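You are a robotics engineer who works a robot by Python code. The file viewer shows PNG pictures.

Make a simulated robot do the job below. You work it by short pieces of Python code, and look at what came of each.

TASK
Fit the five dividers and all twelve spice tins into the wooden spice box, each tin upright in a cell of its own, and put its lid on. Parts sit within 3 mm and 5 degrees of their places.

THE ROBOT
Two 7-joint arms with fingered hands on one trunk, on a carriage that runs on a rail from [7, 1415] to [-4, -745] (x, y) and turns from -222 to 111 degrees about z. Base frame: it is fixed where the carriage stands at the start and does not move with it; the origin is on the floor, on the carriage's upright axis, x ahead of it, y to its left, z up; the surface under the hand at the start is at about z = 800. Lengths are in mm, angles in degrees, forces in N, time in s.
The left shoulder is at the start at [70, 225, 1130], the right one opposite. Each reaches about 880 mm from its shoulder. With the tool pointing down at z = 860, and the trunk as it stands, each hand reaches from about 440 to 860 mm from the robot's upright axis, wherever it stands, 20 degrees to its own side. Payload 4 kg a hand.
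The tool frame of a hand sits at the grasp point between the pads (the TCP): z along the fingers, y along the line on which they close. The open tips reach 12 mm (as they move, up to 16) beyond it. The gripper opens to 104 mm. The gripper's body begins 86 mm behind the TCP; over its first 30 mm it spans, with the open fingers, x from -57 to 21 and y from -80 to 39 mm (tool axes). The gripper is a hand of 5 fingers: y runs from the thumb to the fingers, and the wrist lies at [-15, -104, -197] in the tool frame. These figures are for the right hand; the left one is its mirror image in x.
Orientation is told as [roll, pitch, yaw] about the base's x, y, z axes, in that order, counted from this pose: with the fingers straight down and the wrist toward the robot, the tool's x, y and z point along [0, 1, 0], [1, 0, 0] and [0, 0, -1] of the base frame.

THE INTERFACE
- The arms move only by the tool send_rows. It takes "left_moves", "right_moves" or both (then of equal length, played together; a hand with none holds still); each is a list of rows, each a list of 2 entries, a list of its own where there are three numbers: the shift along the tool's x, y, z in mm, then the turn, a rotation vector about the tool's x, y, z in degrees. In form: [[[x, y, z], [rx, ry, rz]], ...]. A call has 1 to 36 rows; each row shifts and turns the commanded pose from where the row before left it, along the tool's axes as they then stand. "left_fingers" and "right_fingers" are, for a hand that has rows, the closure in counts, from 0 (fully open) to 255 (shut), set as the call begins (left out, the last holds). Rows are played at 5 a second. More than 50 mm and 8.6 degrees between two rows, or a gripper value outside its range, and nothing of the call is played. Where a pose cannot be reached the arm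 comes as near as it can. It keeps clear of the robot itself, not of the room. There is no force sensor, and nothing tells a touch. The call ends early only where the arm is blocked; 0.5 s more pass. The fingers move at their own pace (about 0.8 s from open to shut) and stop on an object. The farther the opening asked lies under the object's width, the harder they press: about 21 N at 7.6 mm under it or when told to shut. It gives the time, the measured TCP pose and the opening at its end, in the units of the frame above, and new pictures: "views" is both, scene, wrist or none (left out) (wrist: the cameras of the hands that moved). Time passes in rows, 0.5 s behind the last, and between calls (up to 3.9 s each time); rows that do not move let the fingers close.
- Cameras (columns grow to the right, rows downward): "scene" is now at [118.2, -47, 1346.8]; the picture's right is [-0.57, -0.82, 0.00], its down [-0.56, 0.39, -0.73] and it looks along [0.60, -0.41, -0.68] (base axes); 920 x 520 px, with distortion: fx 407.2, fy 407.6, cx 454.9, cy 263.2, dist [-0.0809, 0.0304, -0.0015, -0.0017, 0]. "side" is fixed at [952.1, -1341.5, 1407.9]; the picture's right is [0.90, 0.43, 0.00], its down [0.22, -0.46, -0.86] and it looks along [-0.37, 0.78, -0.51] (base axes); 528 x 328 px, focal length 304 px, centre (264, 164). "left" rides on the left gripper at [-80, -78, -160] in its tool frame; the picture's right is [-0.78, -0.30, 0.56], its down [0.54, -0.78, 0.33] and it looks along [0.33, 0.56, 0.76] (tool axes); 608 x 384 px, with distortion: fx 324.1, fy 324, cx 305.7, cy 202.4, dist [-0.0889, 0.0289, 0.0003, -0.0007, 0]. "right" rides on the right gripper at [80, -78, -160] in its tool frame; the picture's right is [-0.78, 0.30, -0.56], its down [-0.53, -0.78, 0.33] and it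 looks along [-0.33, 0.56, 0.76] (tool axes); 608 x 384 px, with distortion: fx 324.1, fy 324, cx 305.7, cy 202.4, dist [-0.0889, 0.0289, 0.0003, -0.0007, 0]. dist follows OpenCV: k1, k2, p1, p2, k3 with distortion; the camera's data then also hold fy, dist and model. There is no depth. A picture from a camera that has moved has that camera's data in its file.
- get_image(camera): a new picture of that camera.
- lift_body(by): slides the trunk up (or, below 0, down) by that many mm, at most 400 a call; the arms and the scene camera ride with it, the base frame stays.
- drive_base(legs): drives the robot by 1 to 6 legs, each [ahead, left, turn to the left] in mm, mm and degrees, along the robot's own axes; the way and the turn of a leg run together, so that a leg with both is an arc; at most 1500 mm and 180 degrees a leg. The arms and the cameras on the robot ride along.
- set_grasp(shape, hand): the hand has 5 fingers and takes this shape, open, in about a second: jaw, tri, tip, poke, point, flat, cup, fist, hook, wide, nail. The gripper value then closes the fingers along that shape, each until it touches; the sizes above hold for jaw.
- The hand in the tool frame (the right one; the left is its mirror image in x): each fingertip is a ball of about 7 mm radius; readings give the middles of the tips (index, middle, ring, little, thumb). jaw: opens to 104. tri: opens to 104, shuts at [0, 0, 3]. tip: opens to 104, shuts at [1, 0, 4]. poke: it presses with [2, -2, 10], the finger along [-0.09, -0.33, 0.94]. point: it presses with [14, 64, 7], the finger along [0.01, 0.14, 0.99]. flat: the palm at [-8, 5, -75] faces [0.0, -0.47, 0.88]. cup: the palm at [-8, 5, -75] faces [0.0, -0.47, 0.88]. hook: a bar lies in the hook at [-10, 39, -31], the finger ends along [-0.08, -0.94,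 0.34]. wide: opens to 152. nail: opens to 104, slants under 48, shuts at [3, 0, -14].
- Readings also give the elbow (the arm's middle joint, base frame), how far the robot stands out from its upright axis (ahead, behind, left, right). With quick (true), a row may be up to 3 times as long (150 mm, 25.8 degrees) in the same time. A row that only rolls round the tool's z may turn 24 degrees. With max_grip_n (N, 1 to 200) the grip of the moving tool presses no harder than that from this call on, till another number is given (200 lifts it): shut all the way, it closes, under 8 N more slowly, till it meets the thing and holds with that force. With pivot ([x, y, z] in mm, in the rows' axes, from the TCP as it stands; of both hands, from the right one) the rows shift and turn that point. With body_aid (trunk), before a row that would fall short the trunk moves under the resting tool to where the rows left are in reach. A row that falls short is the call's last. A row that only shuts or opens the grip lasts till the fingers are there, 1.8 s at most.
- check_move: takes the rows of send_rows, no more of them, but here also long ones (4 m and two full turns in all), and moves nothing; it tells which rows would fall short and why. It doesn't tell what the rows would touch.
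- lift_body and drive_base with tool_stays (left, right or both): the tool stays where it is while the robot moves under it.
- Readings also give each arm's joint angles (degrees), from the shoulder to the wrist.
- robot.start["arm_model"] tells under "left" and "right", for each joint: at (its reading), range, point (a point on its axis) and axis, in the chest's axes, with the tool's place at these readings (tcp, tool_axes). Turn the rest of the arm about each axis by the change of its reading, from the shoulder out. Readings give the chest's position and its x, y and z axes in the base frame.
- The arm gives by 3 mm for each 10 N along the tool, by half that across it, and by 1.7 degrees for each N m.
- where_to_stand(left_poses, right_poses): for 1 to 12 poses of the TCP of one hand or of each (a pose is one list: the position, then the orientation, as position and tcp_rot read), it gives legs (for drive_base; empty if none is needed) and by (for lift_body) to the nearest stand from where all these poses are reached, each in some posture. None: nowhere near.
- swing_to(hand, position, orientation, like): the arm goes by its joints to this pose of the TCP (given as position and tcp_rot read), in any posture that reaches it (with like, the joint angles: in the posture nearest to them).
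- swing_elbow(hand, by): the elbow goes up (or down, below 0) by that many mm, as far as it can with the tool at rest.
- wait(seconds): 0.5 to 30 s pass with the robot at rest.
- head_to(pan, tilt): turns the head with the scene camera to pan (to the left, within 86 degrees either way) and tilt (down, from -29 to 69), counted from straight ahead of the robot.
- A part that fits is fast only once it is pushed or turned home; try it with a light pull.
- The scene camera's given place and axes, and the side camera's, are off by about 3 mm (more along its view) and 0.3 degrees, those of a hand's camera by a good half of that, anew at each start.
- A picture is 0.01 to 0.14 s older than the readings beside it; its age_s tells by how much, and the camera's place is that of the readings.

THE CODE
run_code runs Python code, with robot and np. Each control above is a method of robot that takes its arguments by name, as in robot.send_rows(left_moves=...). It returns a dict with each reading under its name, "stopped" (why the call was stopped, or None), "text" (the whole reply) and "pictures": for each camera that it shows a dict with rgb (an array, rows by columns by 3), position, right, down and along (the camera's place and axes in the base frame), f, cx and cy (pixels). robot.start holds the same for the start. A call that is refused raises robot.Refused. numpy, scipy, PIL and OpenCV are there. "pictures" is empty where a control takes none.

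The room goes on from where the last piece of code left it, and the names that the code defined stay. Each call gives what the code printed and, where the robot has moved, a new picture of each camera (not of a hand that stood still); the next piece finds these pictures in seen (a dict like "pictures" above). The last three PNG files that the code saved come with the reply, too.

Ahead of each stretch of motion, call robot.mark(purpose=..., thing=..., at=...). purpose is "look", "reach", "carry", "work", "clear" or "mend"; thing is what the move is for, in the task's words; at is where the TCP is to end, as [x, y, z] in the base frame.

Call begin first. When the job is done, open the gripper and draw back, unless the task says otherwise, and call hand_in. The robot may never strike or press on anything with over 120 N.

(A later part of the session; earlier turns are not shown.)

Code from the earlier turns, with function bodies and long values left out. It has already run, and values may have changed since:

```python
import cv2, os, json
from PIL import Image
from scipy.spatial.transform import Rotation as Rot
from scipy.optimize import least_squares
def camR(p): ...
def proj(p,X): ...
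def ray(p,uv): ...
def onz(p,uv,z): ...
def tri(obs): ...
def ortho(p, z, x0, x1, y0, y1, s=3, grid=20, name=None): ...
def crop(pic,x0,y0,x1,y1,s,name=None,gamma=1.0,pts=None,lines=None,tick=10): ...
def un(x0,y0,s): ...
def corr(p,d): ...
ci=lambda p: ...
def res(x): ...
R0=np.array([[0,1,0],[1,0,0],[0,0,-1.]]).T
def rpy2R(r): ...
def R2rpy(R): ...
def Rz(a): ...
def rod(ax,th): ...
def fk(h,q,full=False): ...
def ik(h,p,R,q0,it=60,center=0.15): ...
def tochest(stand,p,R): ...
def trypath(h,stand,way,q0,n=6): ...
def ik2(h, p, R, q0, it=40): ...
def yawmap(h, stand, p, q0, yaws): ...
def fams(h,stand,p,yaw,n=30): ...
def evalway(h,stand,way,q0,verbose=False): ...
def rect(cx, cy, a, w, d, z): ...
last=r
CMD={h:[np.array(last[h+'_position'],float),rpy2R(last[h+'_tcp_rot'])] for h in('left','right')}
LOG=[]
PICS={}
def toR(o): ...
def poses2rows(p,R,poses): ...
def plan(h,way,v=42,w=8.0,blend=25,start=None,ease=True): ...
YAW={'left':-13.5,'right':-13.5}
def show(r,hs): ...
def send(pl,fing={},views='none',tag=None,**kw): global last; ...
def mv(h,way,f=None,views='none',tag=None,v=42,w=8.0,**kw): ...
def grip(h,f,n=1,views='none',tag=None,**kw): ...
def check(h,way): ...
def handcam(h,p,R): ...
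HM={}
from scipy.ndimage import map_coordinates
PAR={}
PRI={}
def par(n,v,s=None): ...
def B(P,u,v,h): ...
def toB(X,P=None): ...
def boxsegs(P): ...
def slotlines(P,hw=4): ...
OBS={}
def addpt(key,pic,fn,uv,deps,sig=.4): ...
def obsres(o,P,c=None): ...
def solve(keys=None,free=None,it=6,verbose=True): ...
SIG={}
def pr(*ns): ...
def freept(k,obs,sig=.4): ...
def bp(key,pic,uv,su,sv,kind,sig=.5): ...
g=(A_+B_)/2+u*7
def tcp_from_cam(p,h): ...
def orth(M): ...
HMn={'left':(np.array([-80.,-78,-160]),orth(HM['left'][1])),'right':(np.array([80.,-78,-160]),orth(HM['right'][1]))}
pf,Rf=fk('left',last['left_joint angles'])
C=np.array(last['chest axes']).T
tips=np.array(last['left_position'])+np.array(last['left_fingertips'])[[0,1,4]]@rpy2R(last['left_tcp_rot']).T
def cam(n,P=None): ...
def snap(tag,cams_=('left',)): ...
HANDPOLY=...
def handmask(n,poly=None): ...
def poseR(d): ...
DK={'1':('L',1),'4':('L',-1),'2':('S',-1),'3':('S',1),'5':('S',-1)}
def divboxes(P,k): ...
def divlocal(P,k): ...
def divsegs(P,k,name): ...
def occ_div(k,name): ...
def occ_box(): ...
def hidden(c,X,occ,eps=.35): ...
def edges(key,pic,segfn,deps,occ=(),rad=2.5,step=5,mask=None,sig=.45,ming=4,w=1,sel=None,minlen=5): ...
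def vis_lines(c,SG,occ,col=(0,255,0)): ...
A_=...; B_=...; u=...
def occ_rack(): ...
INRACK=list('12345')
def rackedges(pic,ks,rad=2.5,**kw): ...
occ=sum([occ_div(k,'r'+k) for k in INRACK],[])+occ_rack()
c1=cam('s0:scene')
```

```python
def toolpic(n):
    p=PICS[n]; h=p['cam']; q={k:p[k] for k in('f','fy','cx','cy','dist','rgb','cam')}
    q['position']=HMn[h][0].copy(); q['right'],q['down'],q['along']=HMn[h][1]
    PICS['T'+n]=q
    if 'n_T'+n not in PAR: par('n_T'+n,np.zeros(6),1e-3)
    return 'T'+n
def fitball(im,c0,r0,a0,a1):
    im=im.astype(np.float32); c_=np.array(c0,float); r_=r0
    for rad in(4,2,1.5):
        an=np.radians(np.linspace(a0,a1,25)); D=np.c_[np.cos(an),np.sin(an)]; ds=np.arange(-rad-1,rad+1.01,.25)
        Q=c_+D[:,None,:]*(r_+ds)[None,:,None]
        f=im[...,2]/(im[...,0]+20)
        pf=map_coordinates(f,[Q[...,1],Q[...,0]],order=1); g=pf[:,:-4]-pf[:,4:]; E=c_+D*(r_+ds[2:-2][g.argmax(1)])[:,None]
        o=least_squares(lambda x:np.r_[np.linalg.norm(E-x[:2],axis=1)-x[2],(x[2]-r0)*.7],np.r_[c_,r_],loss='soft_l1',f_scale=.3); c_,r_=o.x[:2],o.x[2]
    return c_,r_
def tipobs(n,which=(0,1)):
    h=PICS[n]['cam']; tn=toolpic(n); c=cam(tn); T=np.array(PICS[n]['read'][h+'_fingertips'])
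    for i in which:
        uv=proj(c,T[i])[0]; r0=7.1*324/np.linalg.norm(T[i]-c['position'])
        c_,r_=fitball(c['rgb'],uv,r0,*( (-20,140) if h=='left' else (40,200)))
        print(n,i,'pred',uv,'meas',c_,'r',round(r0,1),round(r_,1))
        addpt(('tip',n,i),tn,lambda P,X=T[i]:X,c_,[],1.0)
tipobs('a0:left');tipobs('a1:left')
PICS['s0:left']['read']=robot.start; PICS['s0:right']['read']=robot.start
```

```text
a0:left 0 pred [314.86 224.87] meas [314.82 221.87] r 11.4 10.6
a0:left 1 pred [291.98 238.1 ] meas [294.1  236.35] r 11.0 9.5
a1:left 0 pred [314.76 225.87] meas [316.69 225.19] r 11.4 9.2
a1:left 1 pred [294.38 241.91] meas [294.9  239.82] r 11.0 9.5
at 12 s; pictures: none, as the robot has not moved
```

```python
def implied(n):
    # tool pose that goes with the fitted camera pose of picture n
    h=PICS[n]['cam']; c=cam(n); ct=cam(toolpic(n))
    R=orth(camR(c).T@camR(ct)); return c['position']-R@ct['position'],R
solve(it=3); pr('m_left','r1','zt','box')
for n in('a0:left','a1:left'):
    p,R=implied(n); print(n,p,R2rpy(R),'cmd',PICS[n]['cmd']['left'][0],'off',p-PICS[n]['cmd']['left'][0])
d=PAR['r1']; g=d[:3]+Rz(d[3])@[0,-8,-7]; print(g)
```

```text
median |r| 0.27553175845660194 n 1767
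m_left [-0.78  1.69  3.03  0.03  0.04 -0.1 ] +- [0.49 0.5  1.3  0.11 0.1  0.1 ]
r1 [ 684.01 -152.57  849.91   14.41    0.     -0.24] +- [0.91 0.9  1.34 0.12 0.05 0.42]
zt [803.31] +- [1.69]
box [ 550.76 -475.74    7.35] +- [0.98 0.87 0.12]
a0:left [ 524.55 -397.86 1098.98] [ 0.1  -0.24 -0.05] cmd [ 525. -400. 1100.] off [-0.45  2.14 -1.02]
a1:left [ 687.87 -160.31  885.81] [ 0.29 -0.22 14.03] cmd [ 685.92 -160.89  885.  ] off [1.95 0.57 0.81]
[ 686.   -160.31  842.91]
at 12 s; pictures: none, as the robot has not moved
```

```python
def cmd_for(n,p,Rdes):
    # commanded pose that brings the real tool to (p,Rdes), from the offset seen in picture n
    h=PICS[n]['cam']; pi,Ri=implied(n); pc,Rc=PICS[n]['cmd'][h]
    R=Rdes@Ri.T@Rc; e=R2rpy(R); e[2]+=360*np.round((YAW[h]-e[2])/360)
    return pc+(p-pi),e
g=d[:3]+Rz(d[3])@[0.6,-8,-7]
pc,ec=cmd_for('a1:left',g,toR(d[3])); print(pc,ec)
mv('left',[(pc,ec)],v=18)
grip('left',255,n=4,max_grip_n=12)
snap('a2',('left',))
crop(cam('a2:left'),200,100,608,384,3,'a.png',0.8,lines=vis_lines(cam('a2:left'),divsegs(PAR,'1','r1'),occ_div('1','r1')))
```

```text
[ 684.63 -160.74  842.1 ] [-0.29  0.22 14.68]
left pos [ 686.8 -160.8  843.5] rot [-0.2, 0.1, 14.4] err [ 2.17 -0.06  1.4 ] [ 0.12 -0.1  -0.28] open 26.9 
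   q [76.7, 68.6, -99.6, 87.7, -131.5, 47.7, -110.7] tips [[-8.7, 21.8, 3.4], [9.1, 20.8, 4.7], [0.4, -22.8, 3.2]]
t 13.7 chest [-2.4, -494.3, 1196.4] stopped None
left pos [ 686.7 -160.7  843.7] rot [-0.3, 0.1, 14.4] err [2.07 0.04 1.6 ] [ 0.02 -0.12 -0.28] open 2.8 
   q [76.7, 68.6, -99.6, 87.8, -131.7, 47.7, -110.6] tips [[-8.1, 6.7, 3.9], [7.6, 6.0, 4.5], [-0.2, -9.5, 2.5]]
t 15.8 chest [-2.3, -494.2, 1196.4] stopped None
at 16 s; pictures: scene, left, side, a.png
```

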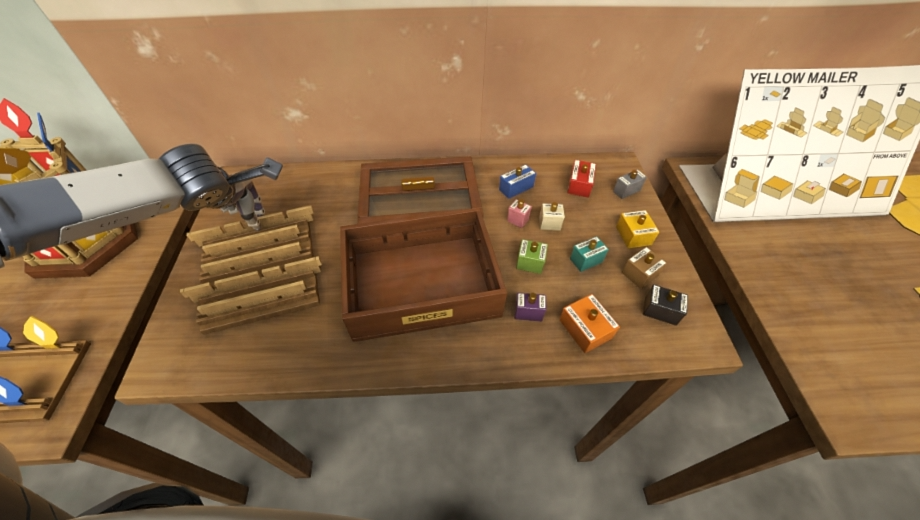

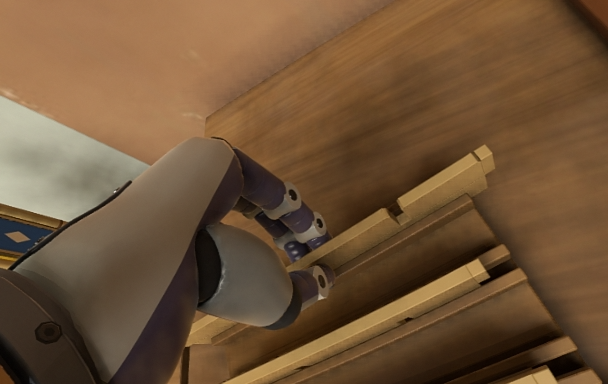

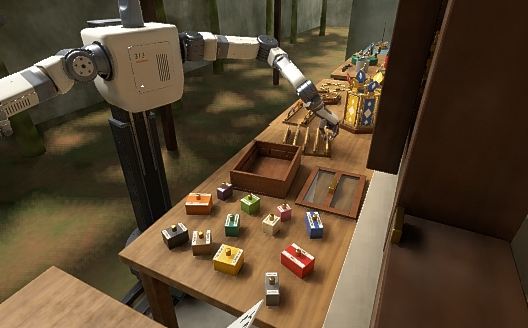

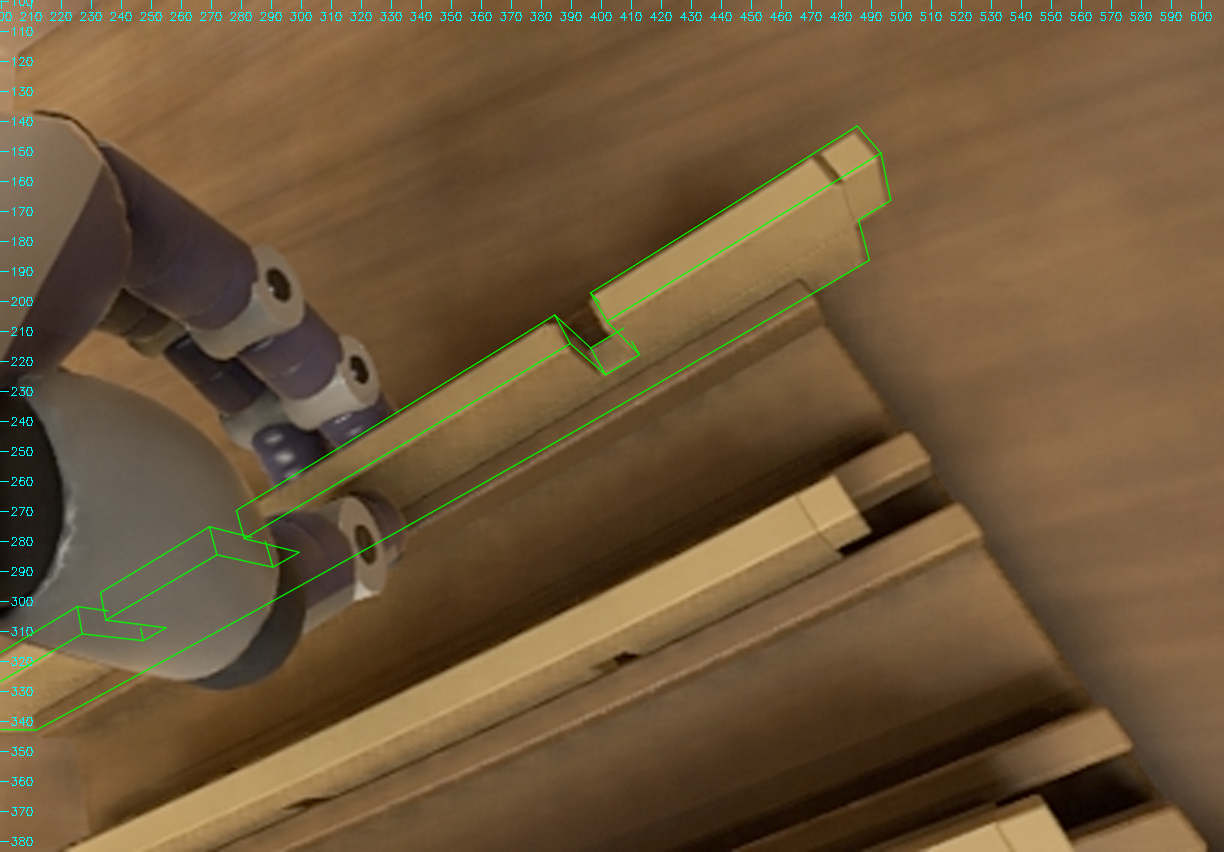

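```python
tgt=B(PAR,PAR['su'][0],-8,0)
robot.mark(purpose='carry',thing='first long divider',at=[tgt[0],tgt[1],841])
p0=CMD['left'][0]
mv('left',[([p0[0],p0[1],880],ec,14),([p0[0]-6,p0[1]-15,925],ec,30),([tgt[0],tgt[1]+10,925],PAR['box'][2]),([tgt[0],tgt[1],905],PAR['box'][2],15)],v=40)
snap('a3',('left','scene'))
```

```text
left pos [ 591.1 -479.4  903.2] rot [0.1, 0.1, 7.4] err [-0.15 -0.82 -1.8 ] [0.09 0.11 0.05] open 2.8 
   q [81.6, 38.2, -96.3, 107.3, -136.9, 83.6, -83.8] tips [[-8.1, 6.7, 3.9], [8.2, 6.5, 2.8], [-0.2, -9.5, 2.5]]
t 19.2 chest [-2.4, -494.1, 1196.9] stopped None
at 19 s; pictures: scene, left, side
```

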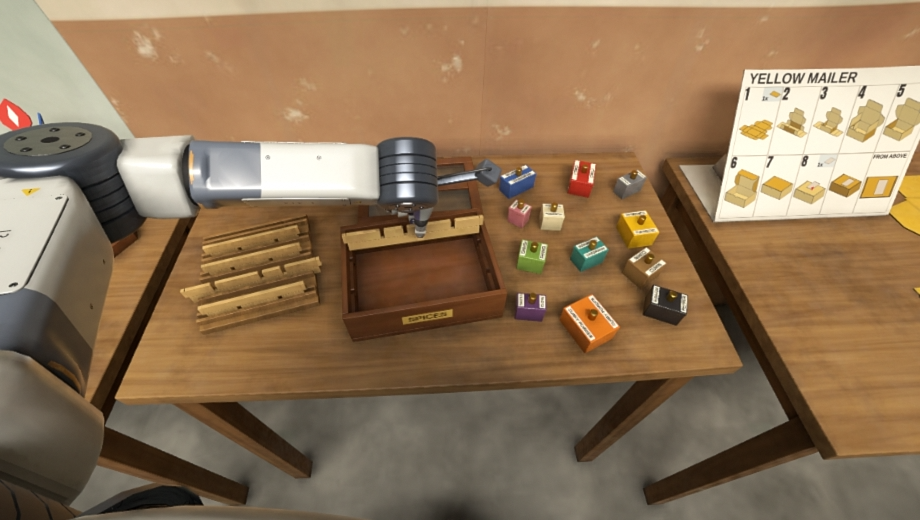

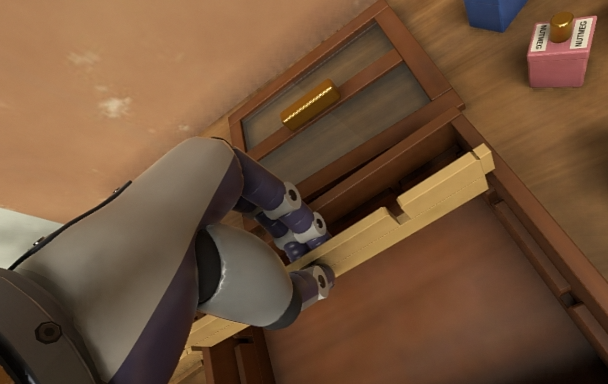

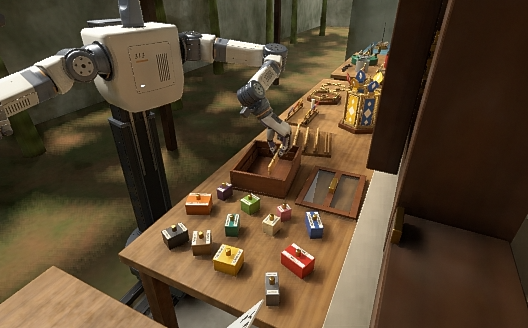

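```python
par('sw',[7.2,18],[1.5,4])
def boxlocal(P):
    U,V,t,H,Hl,tl,Hf=P['bd']; sw,sd=P['sw']; o=[]
    for (u,v,h) in[(U+t,V+t,H),(U,V,H),(U+t,V+t,0),(U-tl,V-tl,Hf)]:
        o+=[[(u,v,h),(u,-v,h)],[(-u,v,h),(-u,-v,h)],[(u,v,h),(-u,v,h)],[(u,-v,h),(-u,-v,h)]]
    for sg in(1,-1):
        for ax,(A_,Bh,ss) in enumerate([(V,U,P['su']),(U,V,P['sv'])]):
            f=(lambda s,d,h:(s,sg*d,h)) if ax==0 else (lambda s,d,h:(sg*d,s,h))
            ys=[-Bh+tl]+[n+d for n in np.sort(ss) for d in(-sw/2,sw/2)]+[Bh-tl]
            for i in range(0,len(ys),2):
                o+=[[f(ys[i]+2,A_,Hl),f(ys[i+1]-2,A_,Hl)],[f(ys[i]+2,A_-tl,Hl),f(ys[i+1]-2,A_-tl,Hl)]]
            for y in ys[1:-1]:
                o+=[[f(y,A_-tl,Hl-4),f(y,A_-tl,Hl-sd)]]
    return np.array(o)
def boxsegs2(P): return boxlocal(P)@Rz(P['box'][2]).T+B(P,0,0,0)
def boxedges(pic,occ=(),rad=2,**kw): return edges(('box',pic),pic,boxsegs2,['box','bd','zt','su','sv','sw'],list(occ)+occ_box(),rad,**kw)
def heldinit(k,name,n,nprev,prevname):
    pa,Ra=implied(nprev); pb,Rb=implied(n); d=PAR[prevname]
    R=Rb@Ra.T@poseR(d); p=pb+Rb@Ra.T@(d[:3]-pa)
    par(name,np.r_[p,Rot.from_matrix(R).as_euler('ZXY',degrees=True)],[3,3,2,3,2,5])
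rackedges('a2:left','2345',2.5)
heldinit('1','h1','a3:left','a2:left','r1')
ms=np.zeros((520,920),np.uint8); ms[:240,405:440]=1; ms[:212,:500]=1
for rad in(4,2.5,1.5):
    oc=occ_div('1','h1')
    edges(('h1','L'),'a3:left',lambda P:divsegs(P,'1','h1'),['h1','dl','sv'],oc,rad)
    edges(('h1','S'),'a3:scene',lambda P:divsegs(P,'1','h1'),['h1','dl','sv'],oc,min(rad,2),mask=ms,w=.5)
    boxedges('a3:left',oc,min(rad,2.5)); boxedges('a3:scene',oc,1.5,mask=ms,w=.5)
    for pic in('a0:left','s0:right','s0:scene','s1:scene','a1:scene'): boxedges(pic,(),1.5,w=1 if 'left' in pic else .5)
    rackedges('a1:scene','2345',1.5,w=.5)
    solve(it=3)
pr('h1','box','bd','su','sv','sw','dl','zt','m_left','n_a3:left')
def inbox(name): d=PAR[name]; R=Rz(-PAR['box'][2])@poseR(d); return np.r_[toB(d[:3]),Rot.from_matrix(R).as_euler('ZXY',degrees=True)]
print('in box frame',inbox('h1'))
c1=cam('a3:left'); occ=occ_div('1','h1')+occ_box()
crop(c1,330,90,608,384,4,'a.png',0.6,lines=vis_lines(c1,divsegs(PAR,'1','h1'),occ)+vis_lines(c1,boxsegs2(PAR),occ,(0,255,255)))
crop(c1,330,90,608,384,4,'b.png',0.6)
c1=cam('a3:scene')
crop(c1,330,195,515,345,7,'c.png',0.7,lines=vis_lines(c1,divsegs(PAR,'1','h1'),occ)+vis_lines(c1,boxsegs2(PAR),occ,(0,255,255)))
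```

```text
median |r| 0.3624299992151203 n 4666
median |r| 0.36151710041134166 n 4679
median |r| 0.36089172740111125 n 4683
h1 [ 588.89 -470.81  912.18    7.76    0.83    1.92] +- [0.73 0.66 1.04 0.14 0.21 0.45]
box [ 550.9  -475.2     7.31] +- [0.72 0.67 0.09]
bd [ 86.95 118.11   8.79  73.41  45.12   5.75   9.18] +- [0.17 0.21 0.09 0.48 0.49 0.07 0.53]
su [ 39.79 -28.31] +- [0.18 0.28]
sv [ 53.02  14.93 -64.76] +- [0.25 0.27 0.19]
sw [ 6.71 18.  ] +- [0.39 4.  ]
dl [116.95  86.03   6.13  35.19   5.73  17.12   6.86  18.89] +- [0.24 0.2  0.06 0.44 0.11 0.44 0.12 0.36]
zt [800.76] +- [1.16]
m_left [-0.94  1.57  3.33 -0.02  0.08 -0.08] +- [0.43 0.44 1.09 0.09 0.08 0.09]
n_a3:left [-0.73 -0.58 -1.51 -0.01  0.04  0.03] +- [0.54 0.52 0.49 0.07 0.08 0.07]
in box frame [ 38.24  -0.48 111.42   0.45   0.83   1.92]
at 19 s; pictures: a.png, b.png, c.png
```

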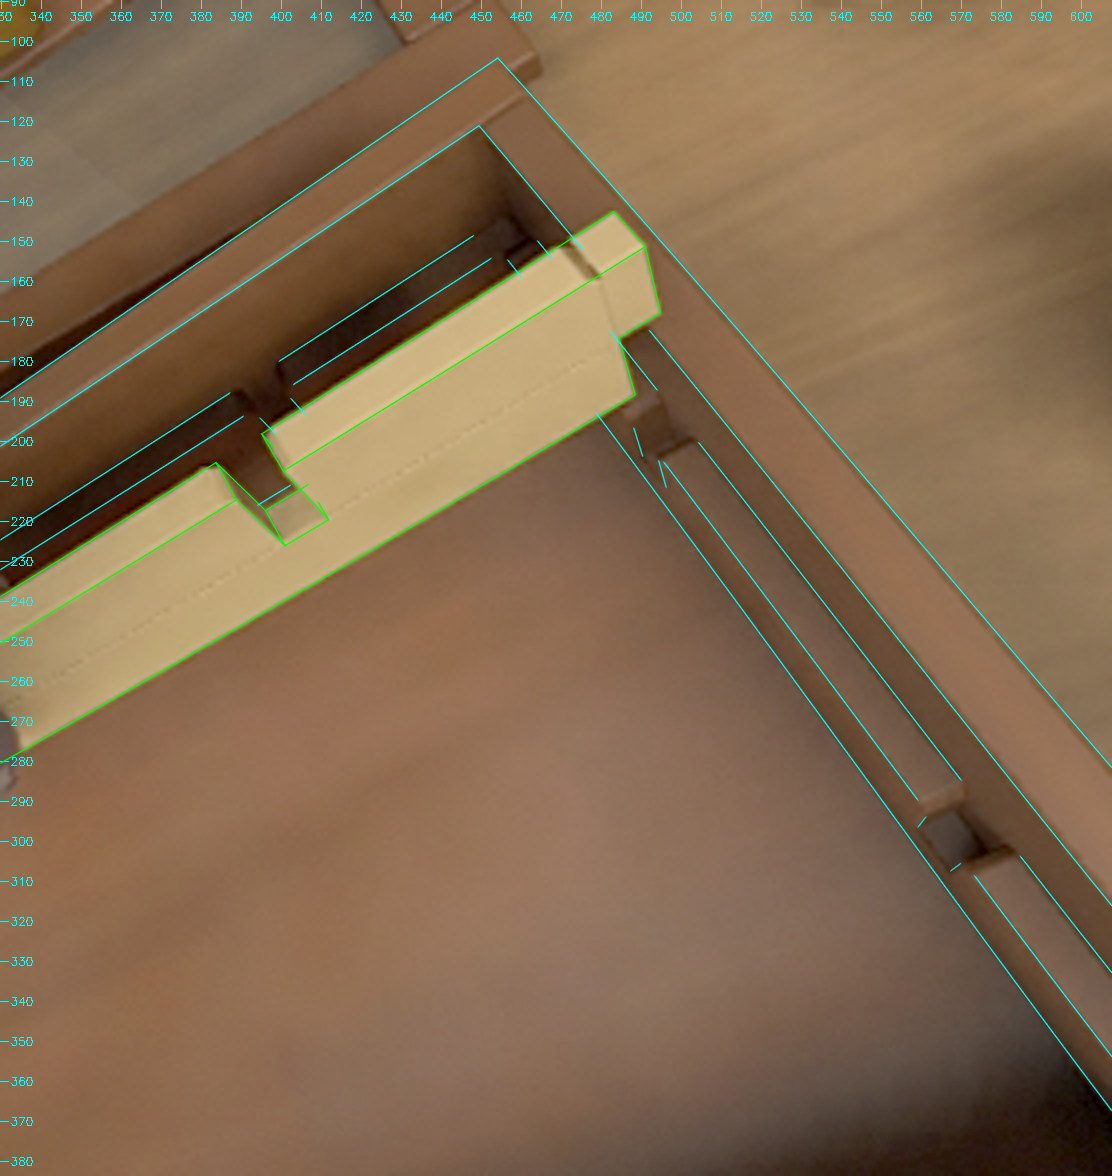

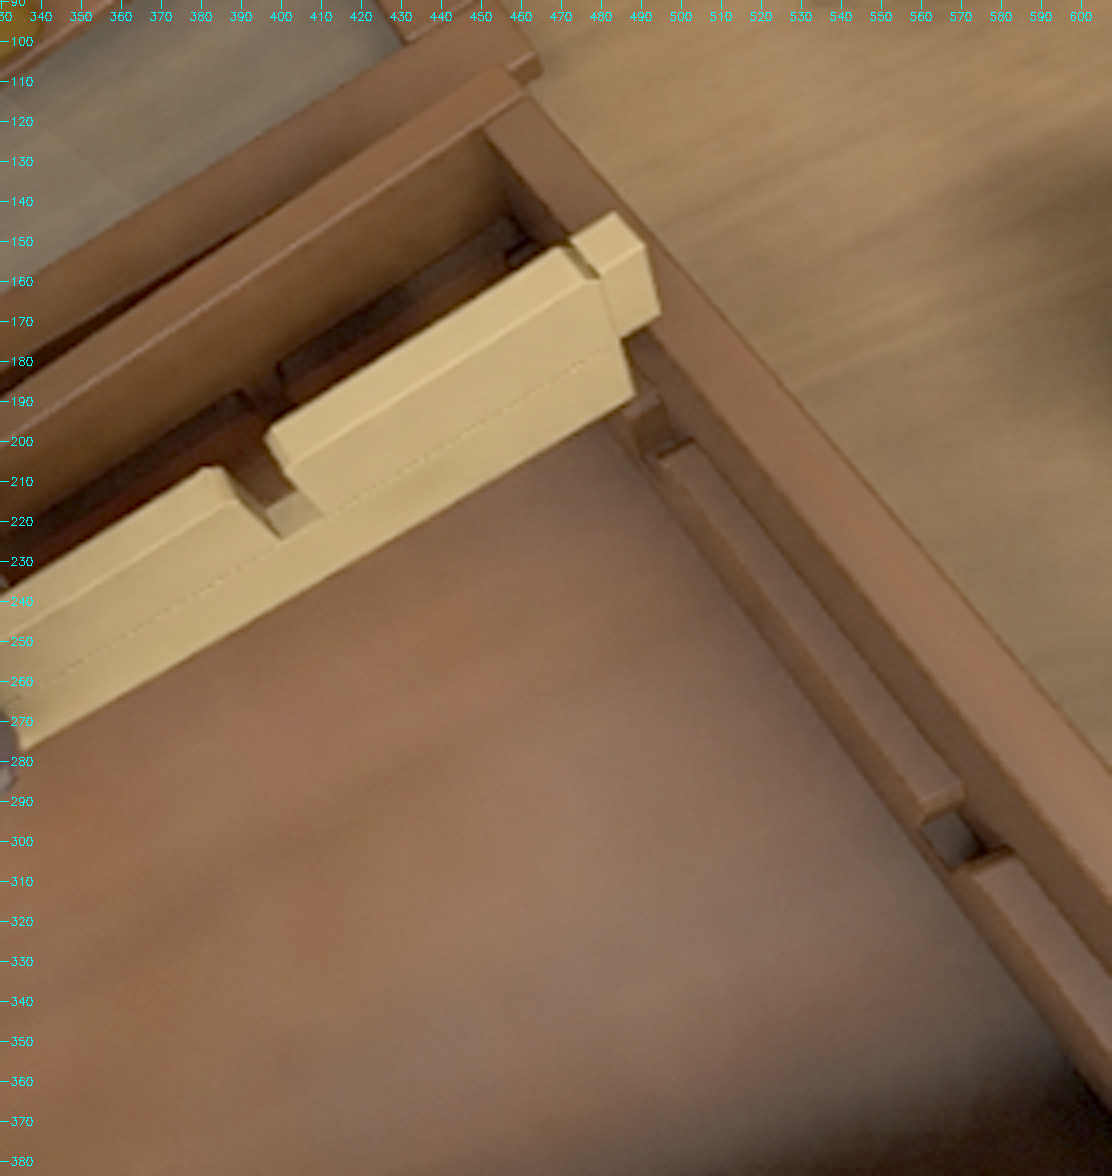

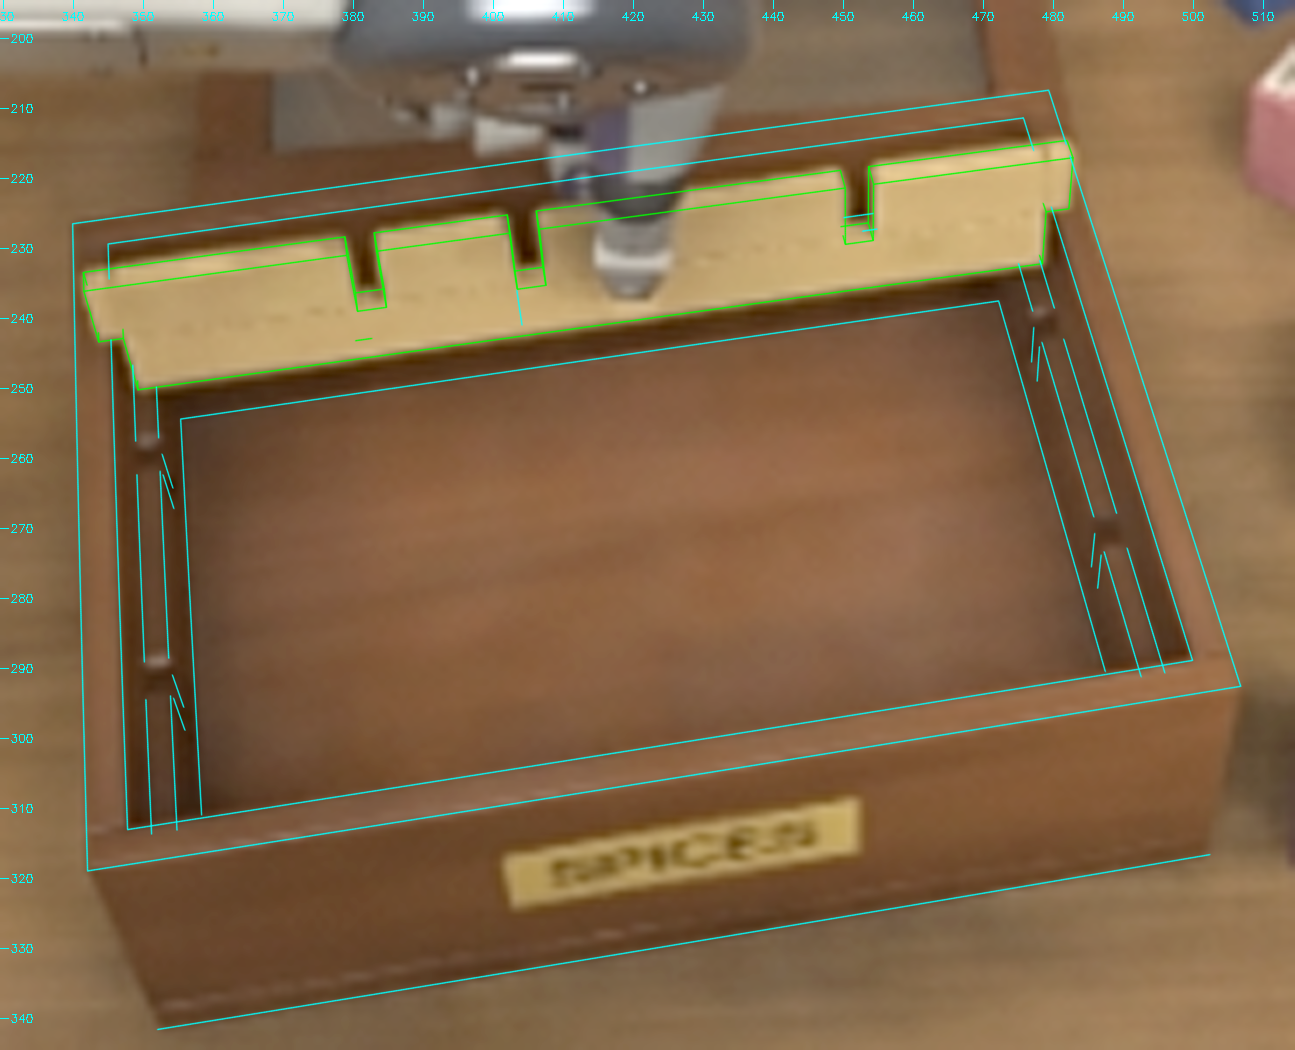

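```python
def gfit(k,name,pic,rads=(4,2.5,1.5),extra=()):
    for rad in rads:
        edges((name,pic),pic,lambda P:divsegs(P,k,name),[name,'dl','sv','su'],occ_div(k,name)+list(extra),rad)
        solve([(name,pic)],free=[name],it=3,verbose=False)
def intool(name,n):
    p,R=implied(n); d=PAR[name]; Rl=R0@R.T
    return np.r_[Rl@(d[:3]-p),Rot.from_matrix(Rl@poseR(d)).as_euler('ZXY',degrees=True)]
par('g1',PAR['r1'],[3,3,.15,2,.05,4]); gfit('1','g1','a2:left',extra=occ_rack())
print('at grasp',intool('g1','a2:left'),SIG['g1']); print('at box  ',intool('h1','a3:left'))
print(implied('a2:left')[0],R2rpy(implied('a2:left')[1]),implied('a3:left')[0],R2rpy(implied('a3:left')[1]))
heldinit('1','h1b','a3:left','a2:left','g1'); PRI['h1b']=(PAR['h1b'].copy(),np.array([1,1,.3,1,.2,2]))
print(inbox('h1b')); gfit('1','h1b','a3:left'); print(inbox('h1b'),intool('h1b','a3:left'))
OBS.pop(('h1b','a3:left'));OBS.pop(('g1','a2:left'))
im=np.concatenate([crop(cam(n),385,135,505,235,6,None,.8,tick=0) for n in('a2:left','a3:left')],1); 
im2=np.concatenate([crop(cam(n),170,295,290,375,6,None,.8,tick=0) for n in('a2:left','a3:left')],1); Image.fromarray(np.concatenate([im,im2])).save('a.png')
```

```text
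at grasp [-1.75  8.76  8.55 -0.06  0.19 -1.3 ] [0.11 0.07 0.14 0.06 0.05 0.25]
at box   [-1.3   8.53  8.65  0.37  0.64  1.69]
[ 687.16 -160.02  840.27] [-0.17 -0.16 14.57] [ 591.24 -479.08  903.5 ] [0.18 0.23 7.39]
[ 37.78  -0.25 111.32   0.01   0.37  -1.07]
[ 38.2   -0.42 111.24   0.42   0.59   1.83] [-1.34  8.59  8.48  0.34  0.4   1.6 ]
at 19 s; pictures: a.png
```

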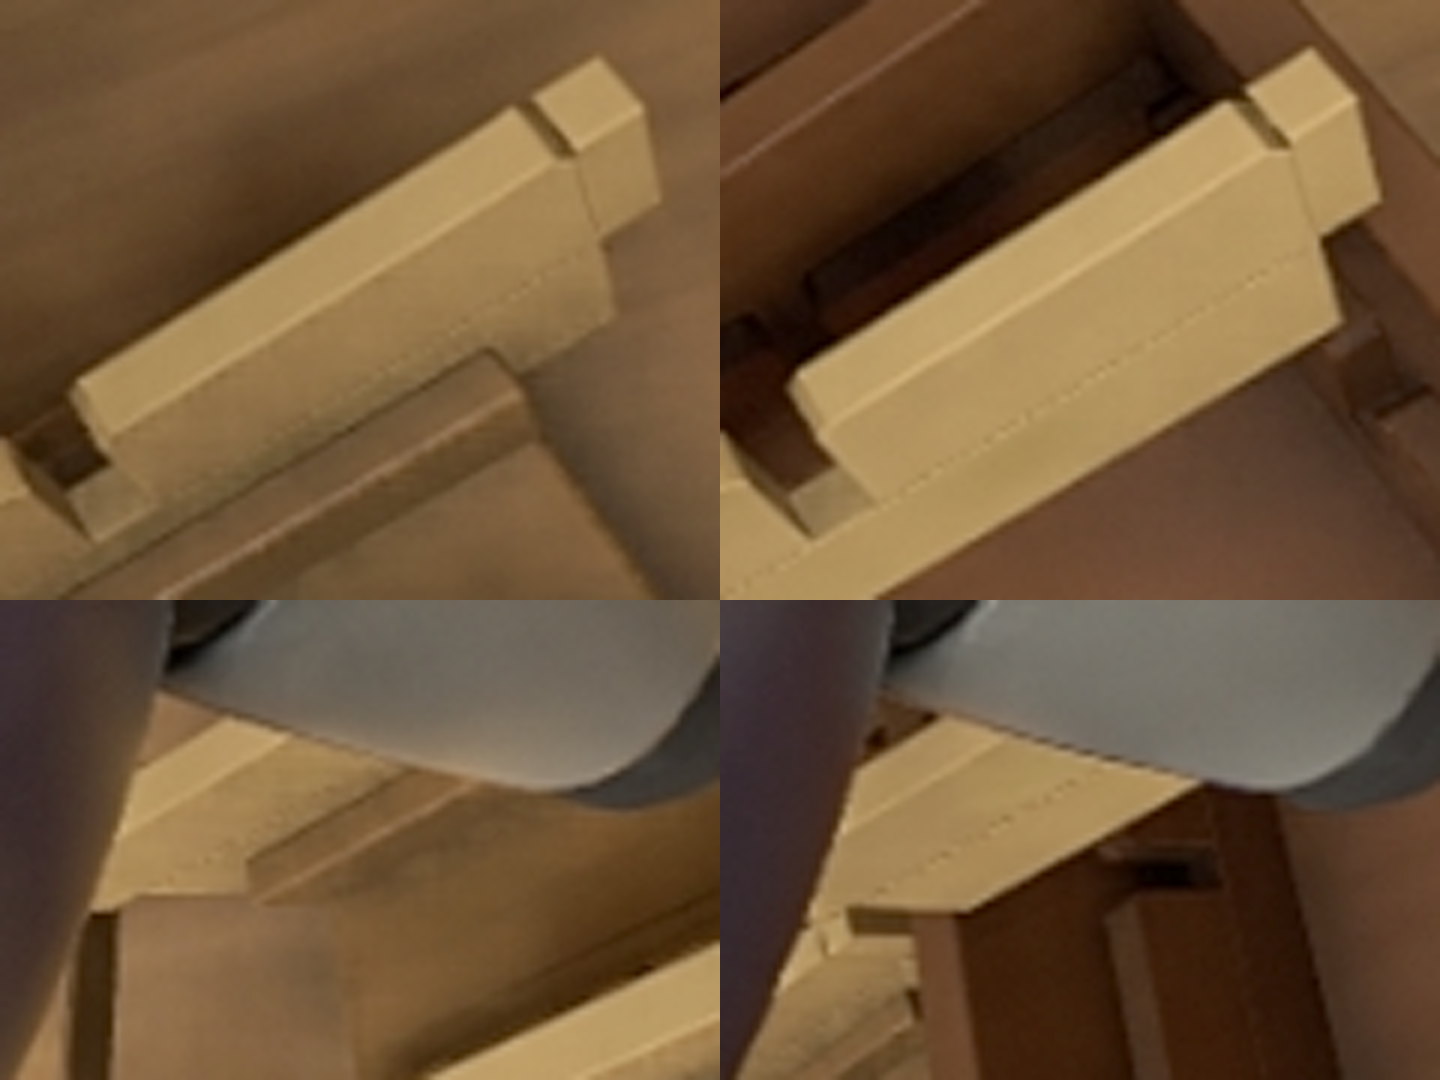

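```python
def cmd_obj(n,name,pb,eb):
    # command that puts the held object (fitted as 'name' with picture n) at box-frame place pb, angles eb (yaw,tilt,lean)
    pi,Ri=implied(n); d=PAR[name]
    Rd=Rz(PAR['box'][2])@Rot.from_euler('ZXY',eb,degrees=True).as_matrix(); dR=Rd@poseR(d).T
    return cmd_for(n,B(PAR,*pb)+dR@(pi-d[:3]),dR@Ri)
PAR['h1'][3:]=(PAR['h1'][3:]+PAR['h1b'][3:])/2
pc,ec=cmd_obj('a3:left','h1',[PAR['su'][0],0,93],[0,0,0]); print(pc,ec)
mv('left',[(pc,ec)],v=10)
snap('a4',('left','scene'))
HANDPOLY=np.array([(0,262),(55,235),(130,178),(185,133),(228,132),(285,165),(305,186),(328,215),(336,240),(338,275),(338,292),(328,303),(304,314),(290,331),(262,333),(215,318),(196,312),(180,384),(0,384)])
def measure_div(k,name,tag,prevtag,prevname,placed=(),scene_mask=None,rads=(3,2,1.5),prior=[1,1,1,1,.5,2]):
    n=tag+':left'; heldinit(k,name,n,prevtag+':left',prevname); PRI[name]=(PAR[name].copy(),np.array([3,3,3,2,1.5,4.]))
    po=sum([occ_div(*x) for x in placed],[])
    for rad in rads:
        oc=occ_div(k,name)+po; keys=[(name,'L'),('box',n)]
        edges((name,'L'),n,lambda P:divsegs(P,k,name),[name,'dl','sv','su'],oc+occ_box(),rad); boxedges(n,oc,rad)
        for kk,nm in placed:
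            edges((nm,n),n,lambda P,kk=kk,nm=nm:divsegs(P,kk,nm),[nm,'dl','sv','su'],oc+occ_box(),rad); keys.append((nm,n))
        fr=[name,'n_'+n]
        if scene_mask is not None:
            s_=tag+':scene'; keys+=[(name,'S'),('box',s_)]; fr.append('n_'+s_)
            edges((name,'S'),s_,lambda P:divsegs(P,k,name),[name,'dl','sv','su'],oc+occ_box(),min(rad,2),mask=scene_mask,w=.5); boxedges(s_,oc,1.5,mask=scene_mask,w=.5)
        solve([x for x in keys if x in OBS],free=fr,it=3,verbose=False)
    print(name,'in box',inbox(name),'+-',SIG[name],'\n   in tool',intool(name,n),'noise',PAR['n_'+n])
def showdiv(k,name,n,box,s,fn,placed=(),g=.6,lines=True):
    c1=cam(n); occ=occ_div(k,name)+occ_box()+sum([occ_div(*x) for x in placed],[])
    ln=vis_lines(c1,divsegs(PAR,k,name),occ)+vis_lines(c1,boxsegs2(PAR),occ,(0,255,255))+sum([vis_lines(c1,divsegs(PAR,*x),occ,(255,0,255)) for x in placed],[])
    return crop(c1,*box,s,fn,g,lines=ln if lines else None)
ms=np.zeros((520,920),np.uint8); ms[:250,405:440]=1; ms[:222,:500]=1
measure_div('1','h1c','a4','a3','h1',scene_mask=ms)
showdiv('1','h1c','a4:left',(170,80,608,384),3,'a.png')
```

```text
[ 592.96 -477.99  886.73] [-0.7  -1.88  6.92]
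left pos [ 593.6 -478.   887.5] rot [-0.5, -2.0, 6.8] err [ 0.64 -0.01  0.77] [ 0.21 -0.1  -0.11] open 2.8 
   q [79.7, 38.5, -97.8, 107.5, -141.6, 81.8, -81.9] tips [[-8.1, 6.7, 3.9], [8.2, 6.5, 2.8], [-0.2, -9.5, 2.5]]
t 20.2 chest [-2.4, -494.4, 1196.9] stopped None
h1c in box [40.43  1.47 92.71 -0.05  0.06 -0.31] +- [0.25 0.14 0.34 0.09 0.15 0.27] 
   in tool [-1.36  8.52  8.6   0.4   0.6   1.63] noise [ 0.99  0.27  0.07 -0.06  0.05  0.01]
at 20 s; pictures: scene, left, side, a.png
```

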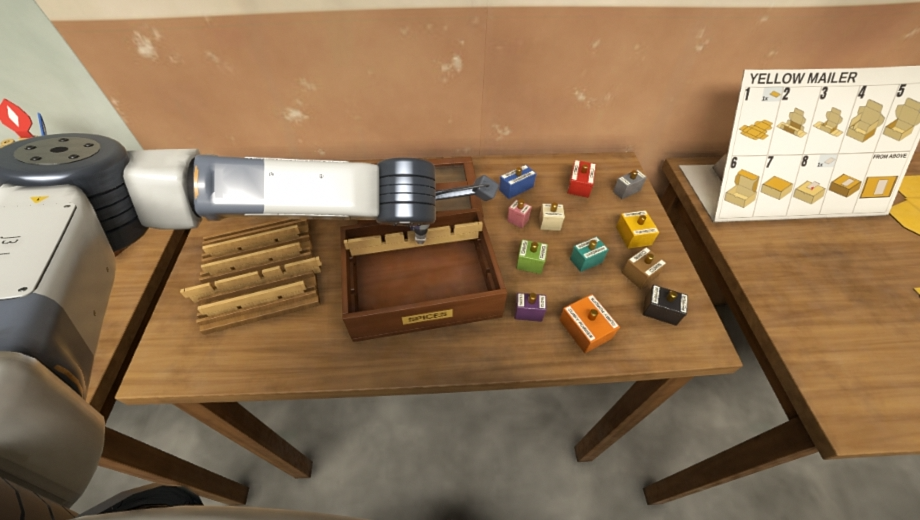

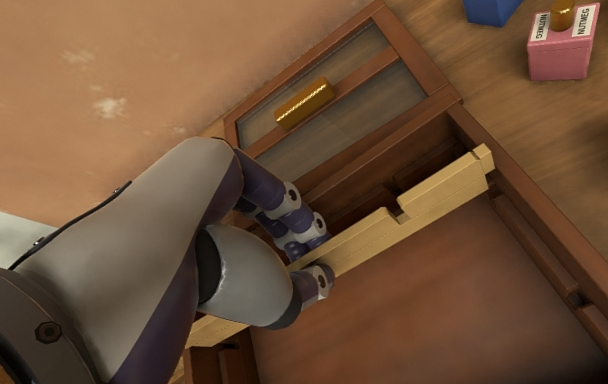

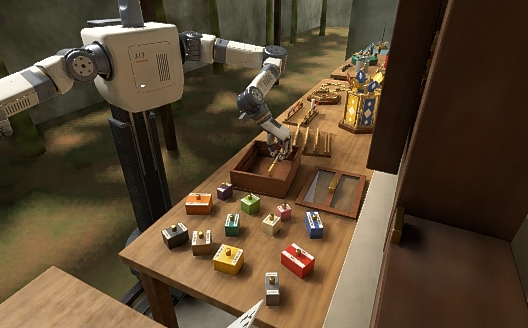

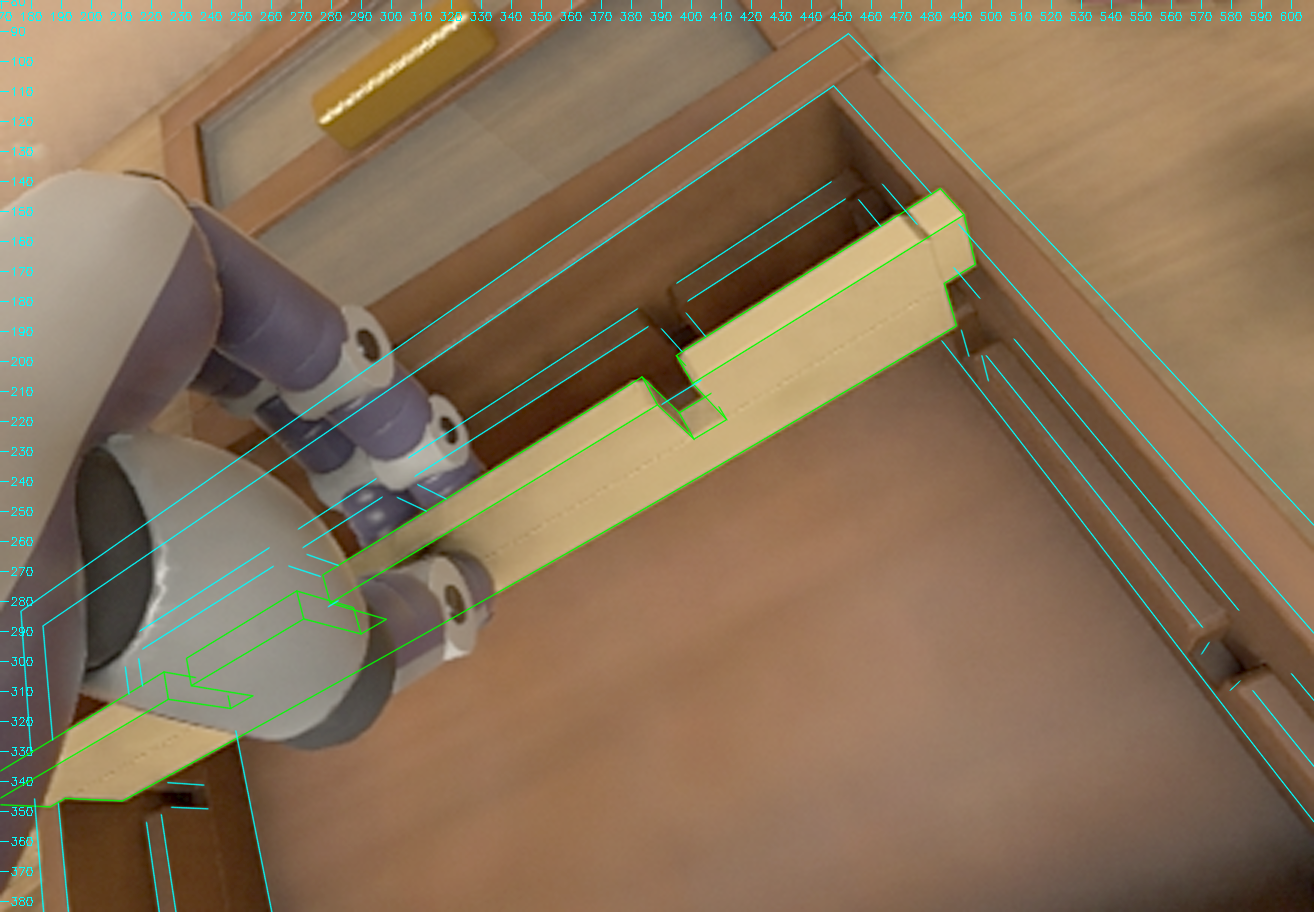

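```python
def gradimg(pic):
    p=PICS[pic]
    if 'gx' not in p:
        im=cv2.GaussianBlur(np.sqrt(p['rgb'].astype(np.float32))*16,(0,0),.7)
        p['gx']=cv2.Sobel(im,cv2.CV_32F,1,0,ksize=3)/8; p['gy']=cv2.Sobel(im,cv2.CV_32F,0,1,ksize=3)/8
    return p['gx'],p['gy']
def samples(pic,SG,occ,mask=None,step=4):
    c=cam(pic); X=[];D=[]
    for A_,B_ in SG:
        n=max(1,int(np.linalg.norm(B_-A_)/step)); t=(np.arange(n)+.5)/n; X.append(A_+(B_-A_)*t[:,None]); D.append(np.tile(B_-A_,(n,1)))
    X=np.concatenate(X);D=np.concatenate(D); cc=(X-c['position'])@camR(c).T
    ok=(np.hypot(cc[:,0],cc[:,1])<1.5*cc[:,2])&~hidden(c,X,occ); X,D=X[ok],D[ok]
    uv=proj(c,X); H_,W_=c['rgb'].shape[:2]; ok=(uv[:,0]>8)&(uv[:,0]<W_-9)&(uv[:,1]>8)&(uv[:,1]<H_-9)
    m=handmask(pic) if mask is None else mask
    ok[ok]=m[uv[ok,1].astype(int),uv[ok,0].astype(int)]==0; X,D,uv=X[ok],D[ok],uv[ok]
    tg=proj(c,X+D*1e-3)-uv; tg/=np.linalg.norm(tg,axis=1,keepdims=True)
    return X,np.c_[-tg[:,1],tg[:,0]]
def score(pic,c,X,nn):
    gx,gy=gradimg(pic); uv=proj(c,X).astype(np.float32)
    a_=cv2.remap(gx,uv[:,0:1],uv[:,1:2],cv2.INTER_LINEAR)[:,0]*nn[:,0:1]+cv2.remap(gy,uv[:,0:1],uv[:,1:2],cv2.INTER_LINEAR)[:,0]*nn[:,1:2]
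    return np.sqrt(np.linalg.norm(a_,axis=1)).mean()
def coarse(pic,SG,occ,mask=None,rng_=3.5,st=.5):
    X,nn=samples(pic,SG,occ,mask); c=cam(pic); best=[]
    for dx in np.arange(-rng_,rng_+.01,st):
        for dy in np.arange(-rng_,rng_+.01,st):
            for dz in(-2,-1,0,1,2):
                best.append((score(pic,c,X-np.array([dx,dy,dz])@camR(c),nn),dx,dy,dz))
    best.sort(reverse=True); PAR['n_'+pic][:3]+=best[0][1:]
    return best[:3],score(pic,c,X,nn)
PAR['n_a4:left'][:]=0
print(coarse('a4:left',boxsegs2(PAR),occ_box()+occ_div('1','h1c')))
measure_div('1','h1c','a4','a3','h1',scene_mask=ms,rads=(2,1.5,1.5))
showdiv('1','h1c','a4:left',(370,85,608,384),4,'a.png')
```

```text
([(np.float64(3.434459282504715), np.float64(2.0), np.float64(0.0), -2), (np.float64(3.4279302106909944), np.float64(1.5), np.float64(0.0), -2), (np.float64(3.3920335478477956), np.float64(2.0), np.float64(-0.5), -1)], np.float64(1.9398179660890247))
h1c in box [39.57  0.13 94.03 -0.08  0.03 -0.31] +- [0.24 0.11 0.33 0.08 0.15 0.27] 
   in tool [-1.35  8.53  8.59  0.4   0.61  1.62] noise [ 1.4  -0.22 -1.88 -0.04  0.1   0.01]
at 20 s; pictures: a.png
```

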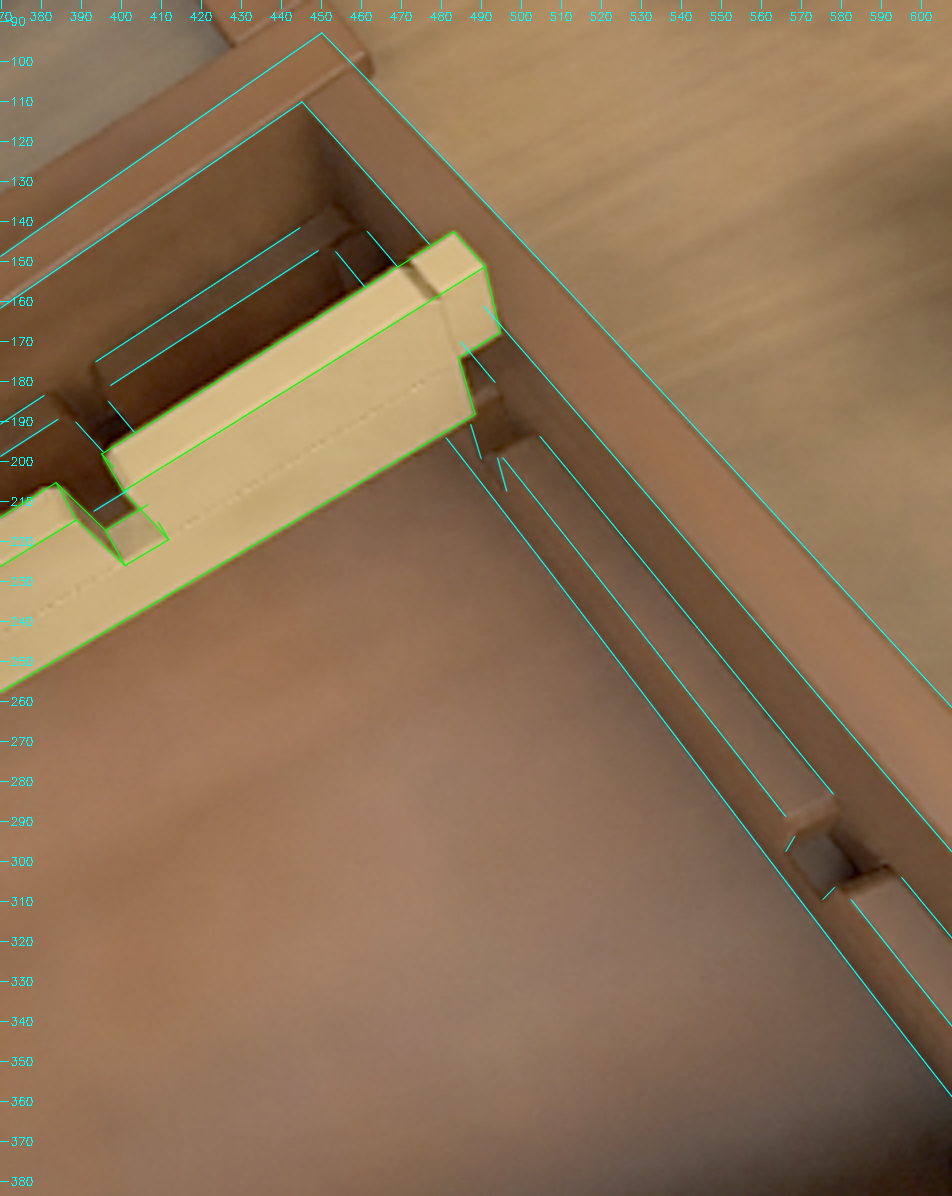

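```python
for n in PRI:
    if n.startswith('n_') and 'side' not in n and not n.startswith('n_T'): PRI[n]=(np.zeros(6),np.array([1.1,1.1,1.1,.1,.1,.1]))
def cam(n,P=None):
    P=P or PAR; p=PICS[n]
    if 'n_'+n not in PAR: par('n_'+n,np.zeros(6),[1.1,1.1,1.1,.1,.1,.1] if p['cam']!='side' else 1e-3)
    return corr(p,P['m_'+p['cam']]+P.get('n_'+n,PAR['n_'+n]))
def boxcoarse(n,k,name,prevtag,prevname,placed=()):
    heldinit(k,name,n,prevtag+':left',prevname)
    SG=np.concatenate([boxsegs2(PAR)]+[divsegs(PAR,*x) for x in placed])
    b_,s0=coarse(n,SG,occ_box()+occ_div(k,name)+sum([occ_div(*x) for x in placed],[])); print('coarse',np.array(b_[0]),round(s0,2))
pc,ec=cmd_obj('a4:left','h1c',[PAR['su'][0],0,65],[0,0,0]); print(pc,ec)
mv('left',[(pc,ec)],v=9)
snap('a5',('left','scene'))
ms=np.zeros((520,920),np.uint8); ms[:260,405:440]=1; ms[:238,:505]=1
boxcoarse('a5:left','1','h1d','a4','h1c')
measure_div('1','h1d','a5','a4','h1c',scene_mask=ms,rads=(2,1.5,1.5))
showdiv('1','h1d','a5:left',(170,60,608,384),3,'a.png')
showdiv('1','h1d','a5:left',(430,110,540,220),8,'b.png',lines=False)
```

```text
[ 593.17 -478.1   857.69] [-0.73 -1.57  7.  ]
left pos [ 593.5 -477.9  858.1] rot [-0.8, -1.6, 6.8] err [0.33 0.2  0.41] [-0.07 -0.04 -0.2 ] open 2.8 
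   q [76.9, 37.8, -99.1, 105.4, -144.3, 79.2, -80.6] tips [[-8.1, 6.7, 3.9], [8.2, 6.5, 2.8], [-0.2, -9.5, 2.5]]
t 21.6 chest [-2.4, -494.3, 1196.9] stopped None
coarse [3.23 0.5  1.   0.  ] 2.33
h1d in box [40.65  0.38 63.51  0.06 -0.04  0.01] +- [0.22 0.1  0.33 0.08 0.15 0.27] 
   in tool [-1.3   8.42  8.51  0.47  0.68  1.67] noise [ 0.07  1.24 -0.03  0.01  0.09  0.  ]
at 22 s; pictures: scene, left, side, a.png, b.png
```

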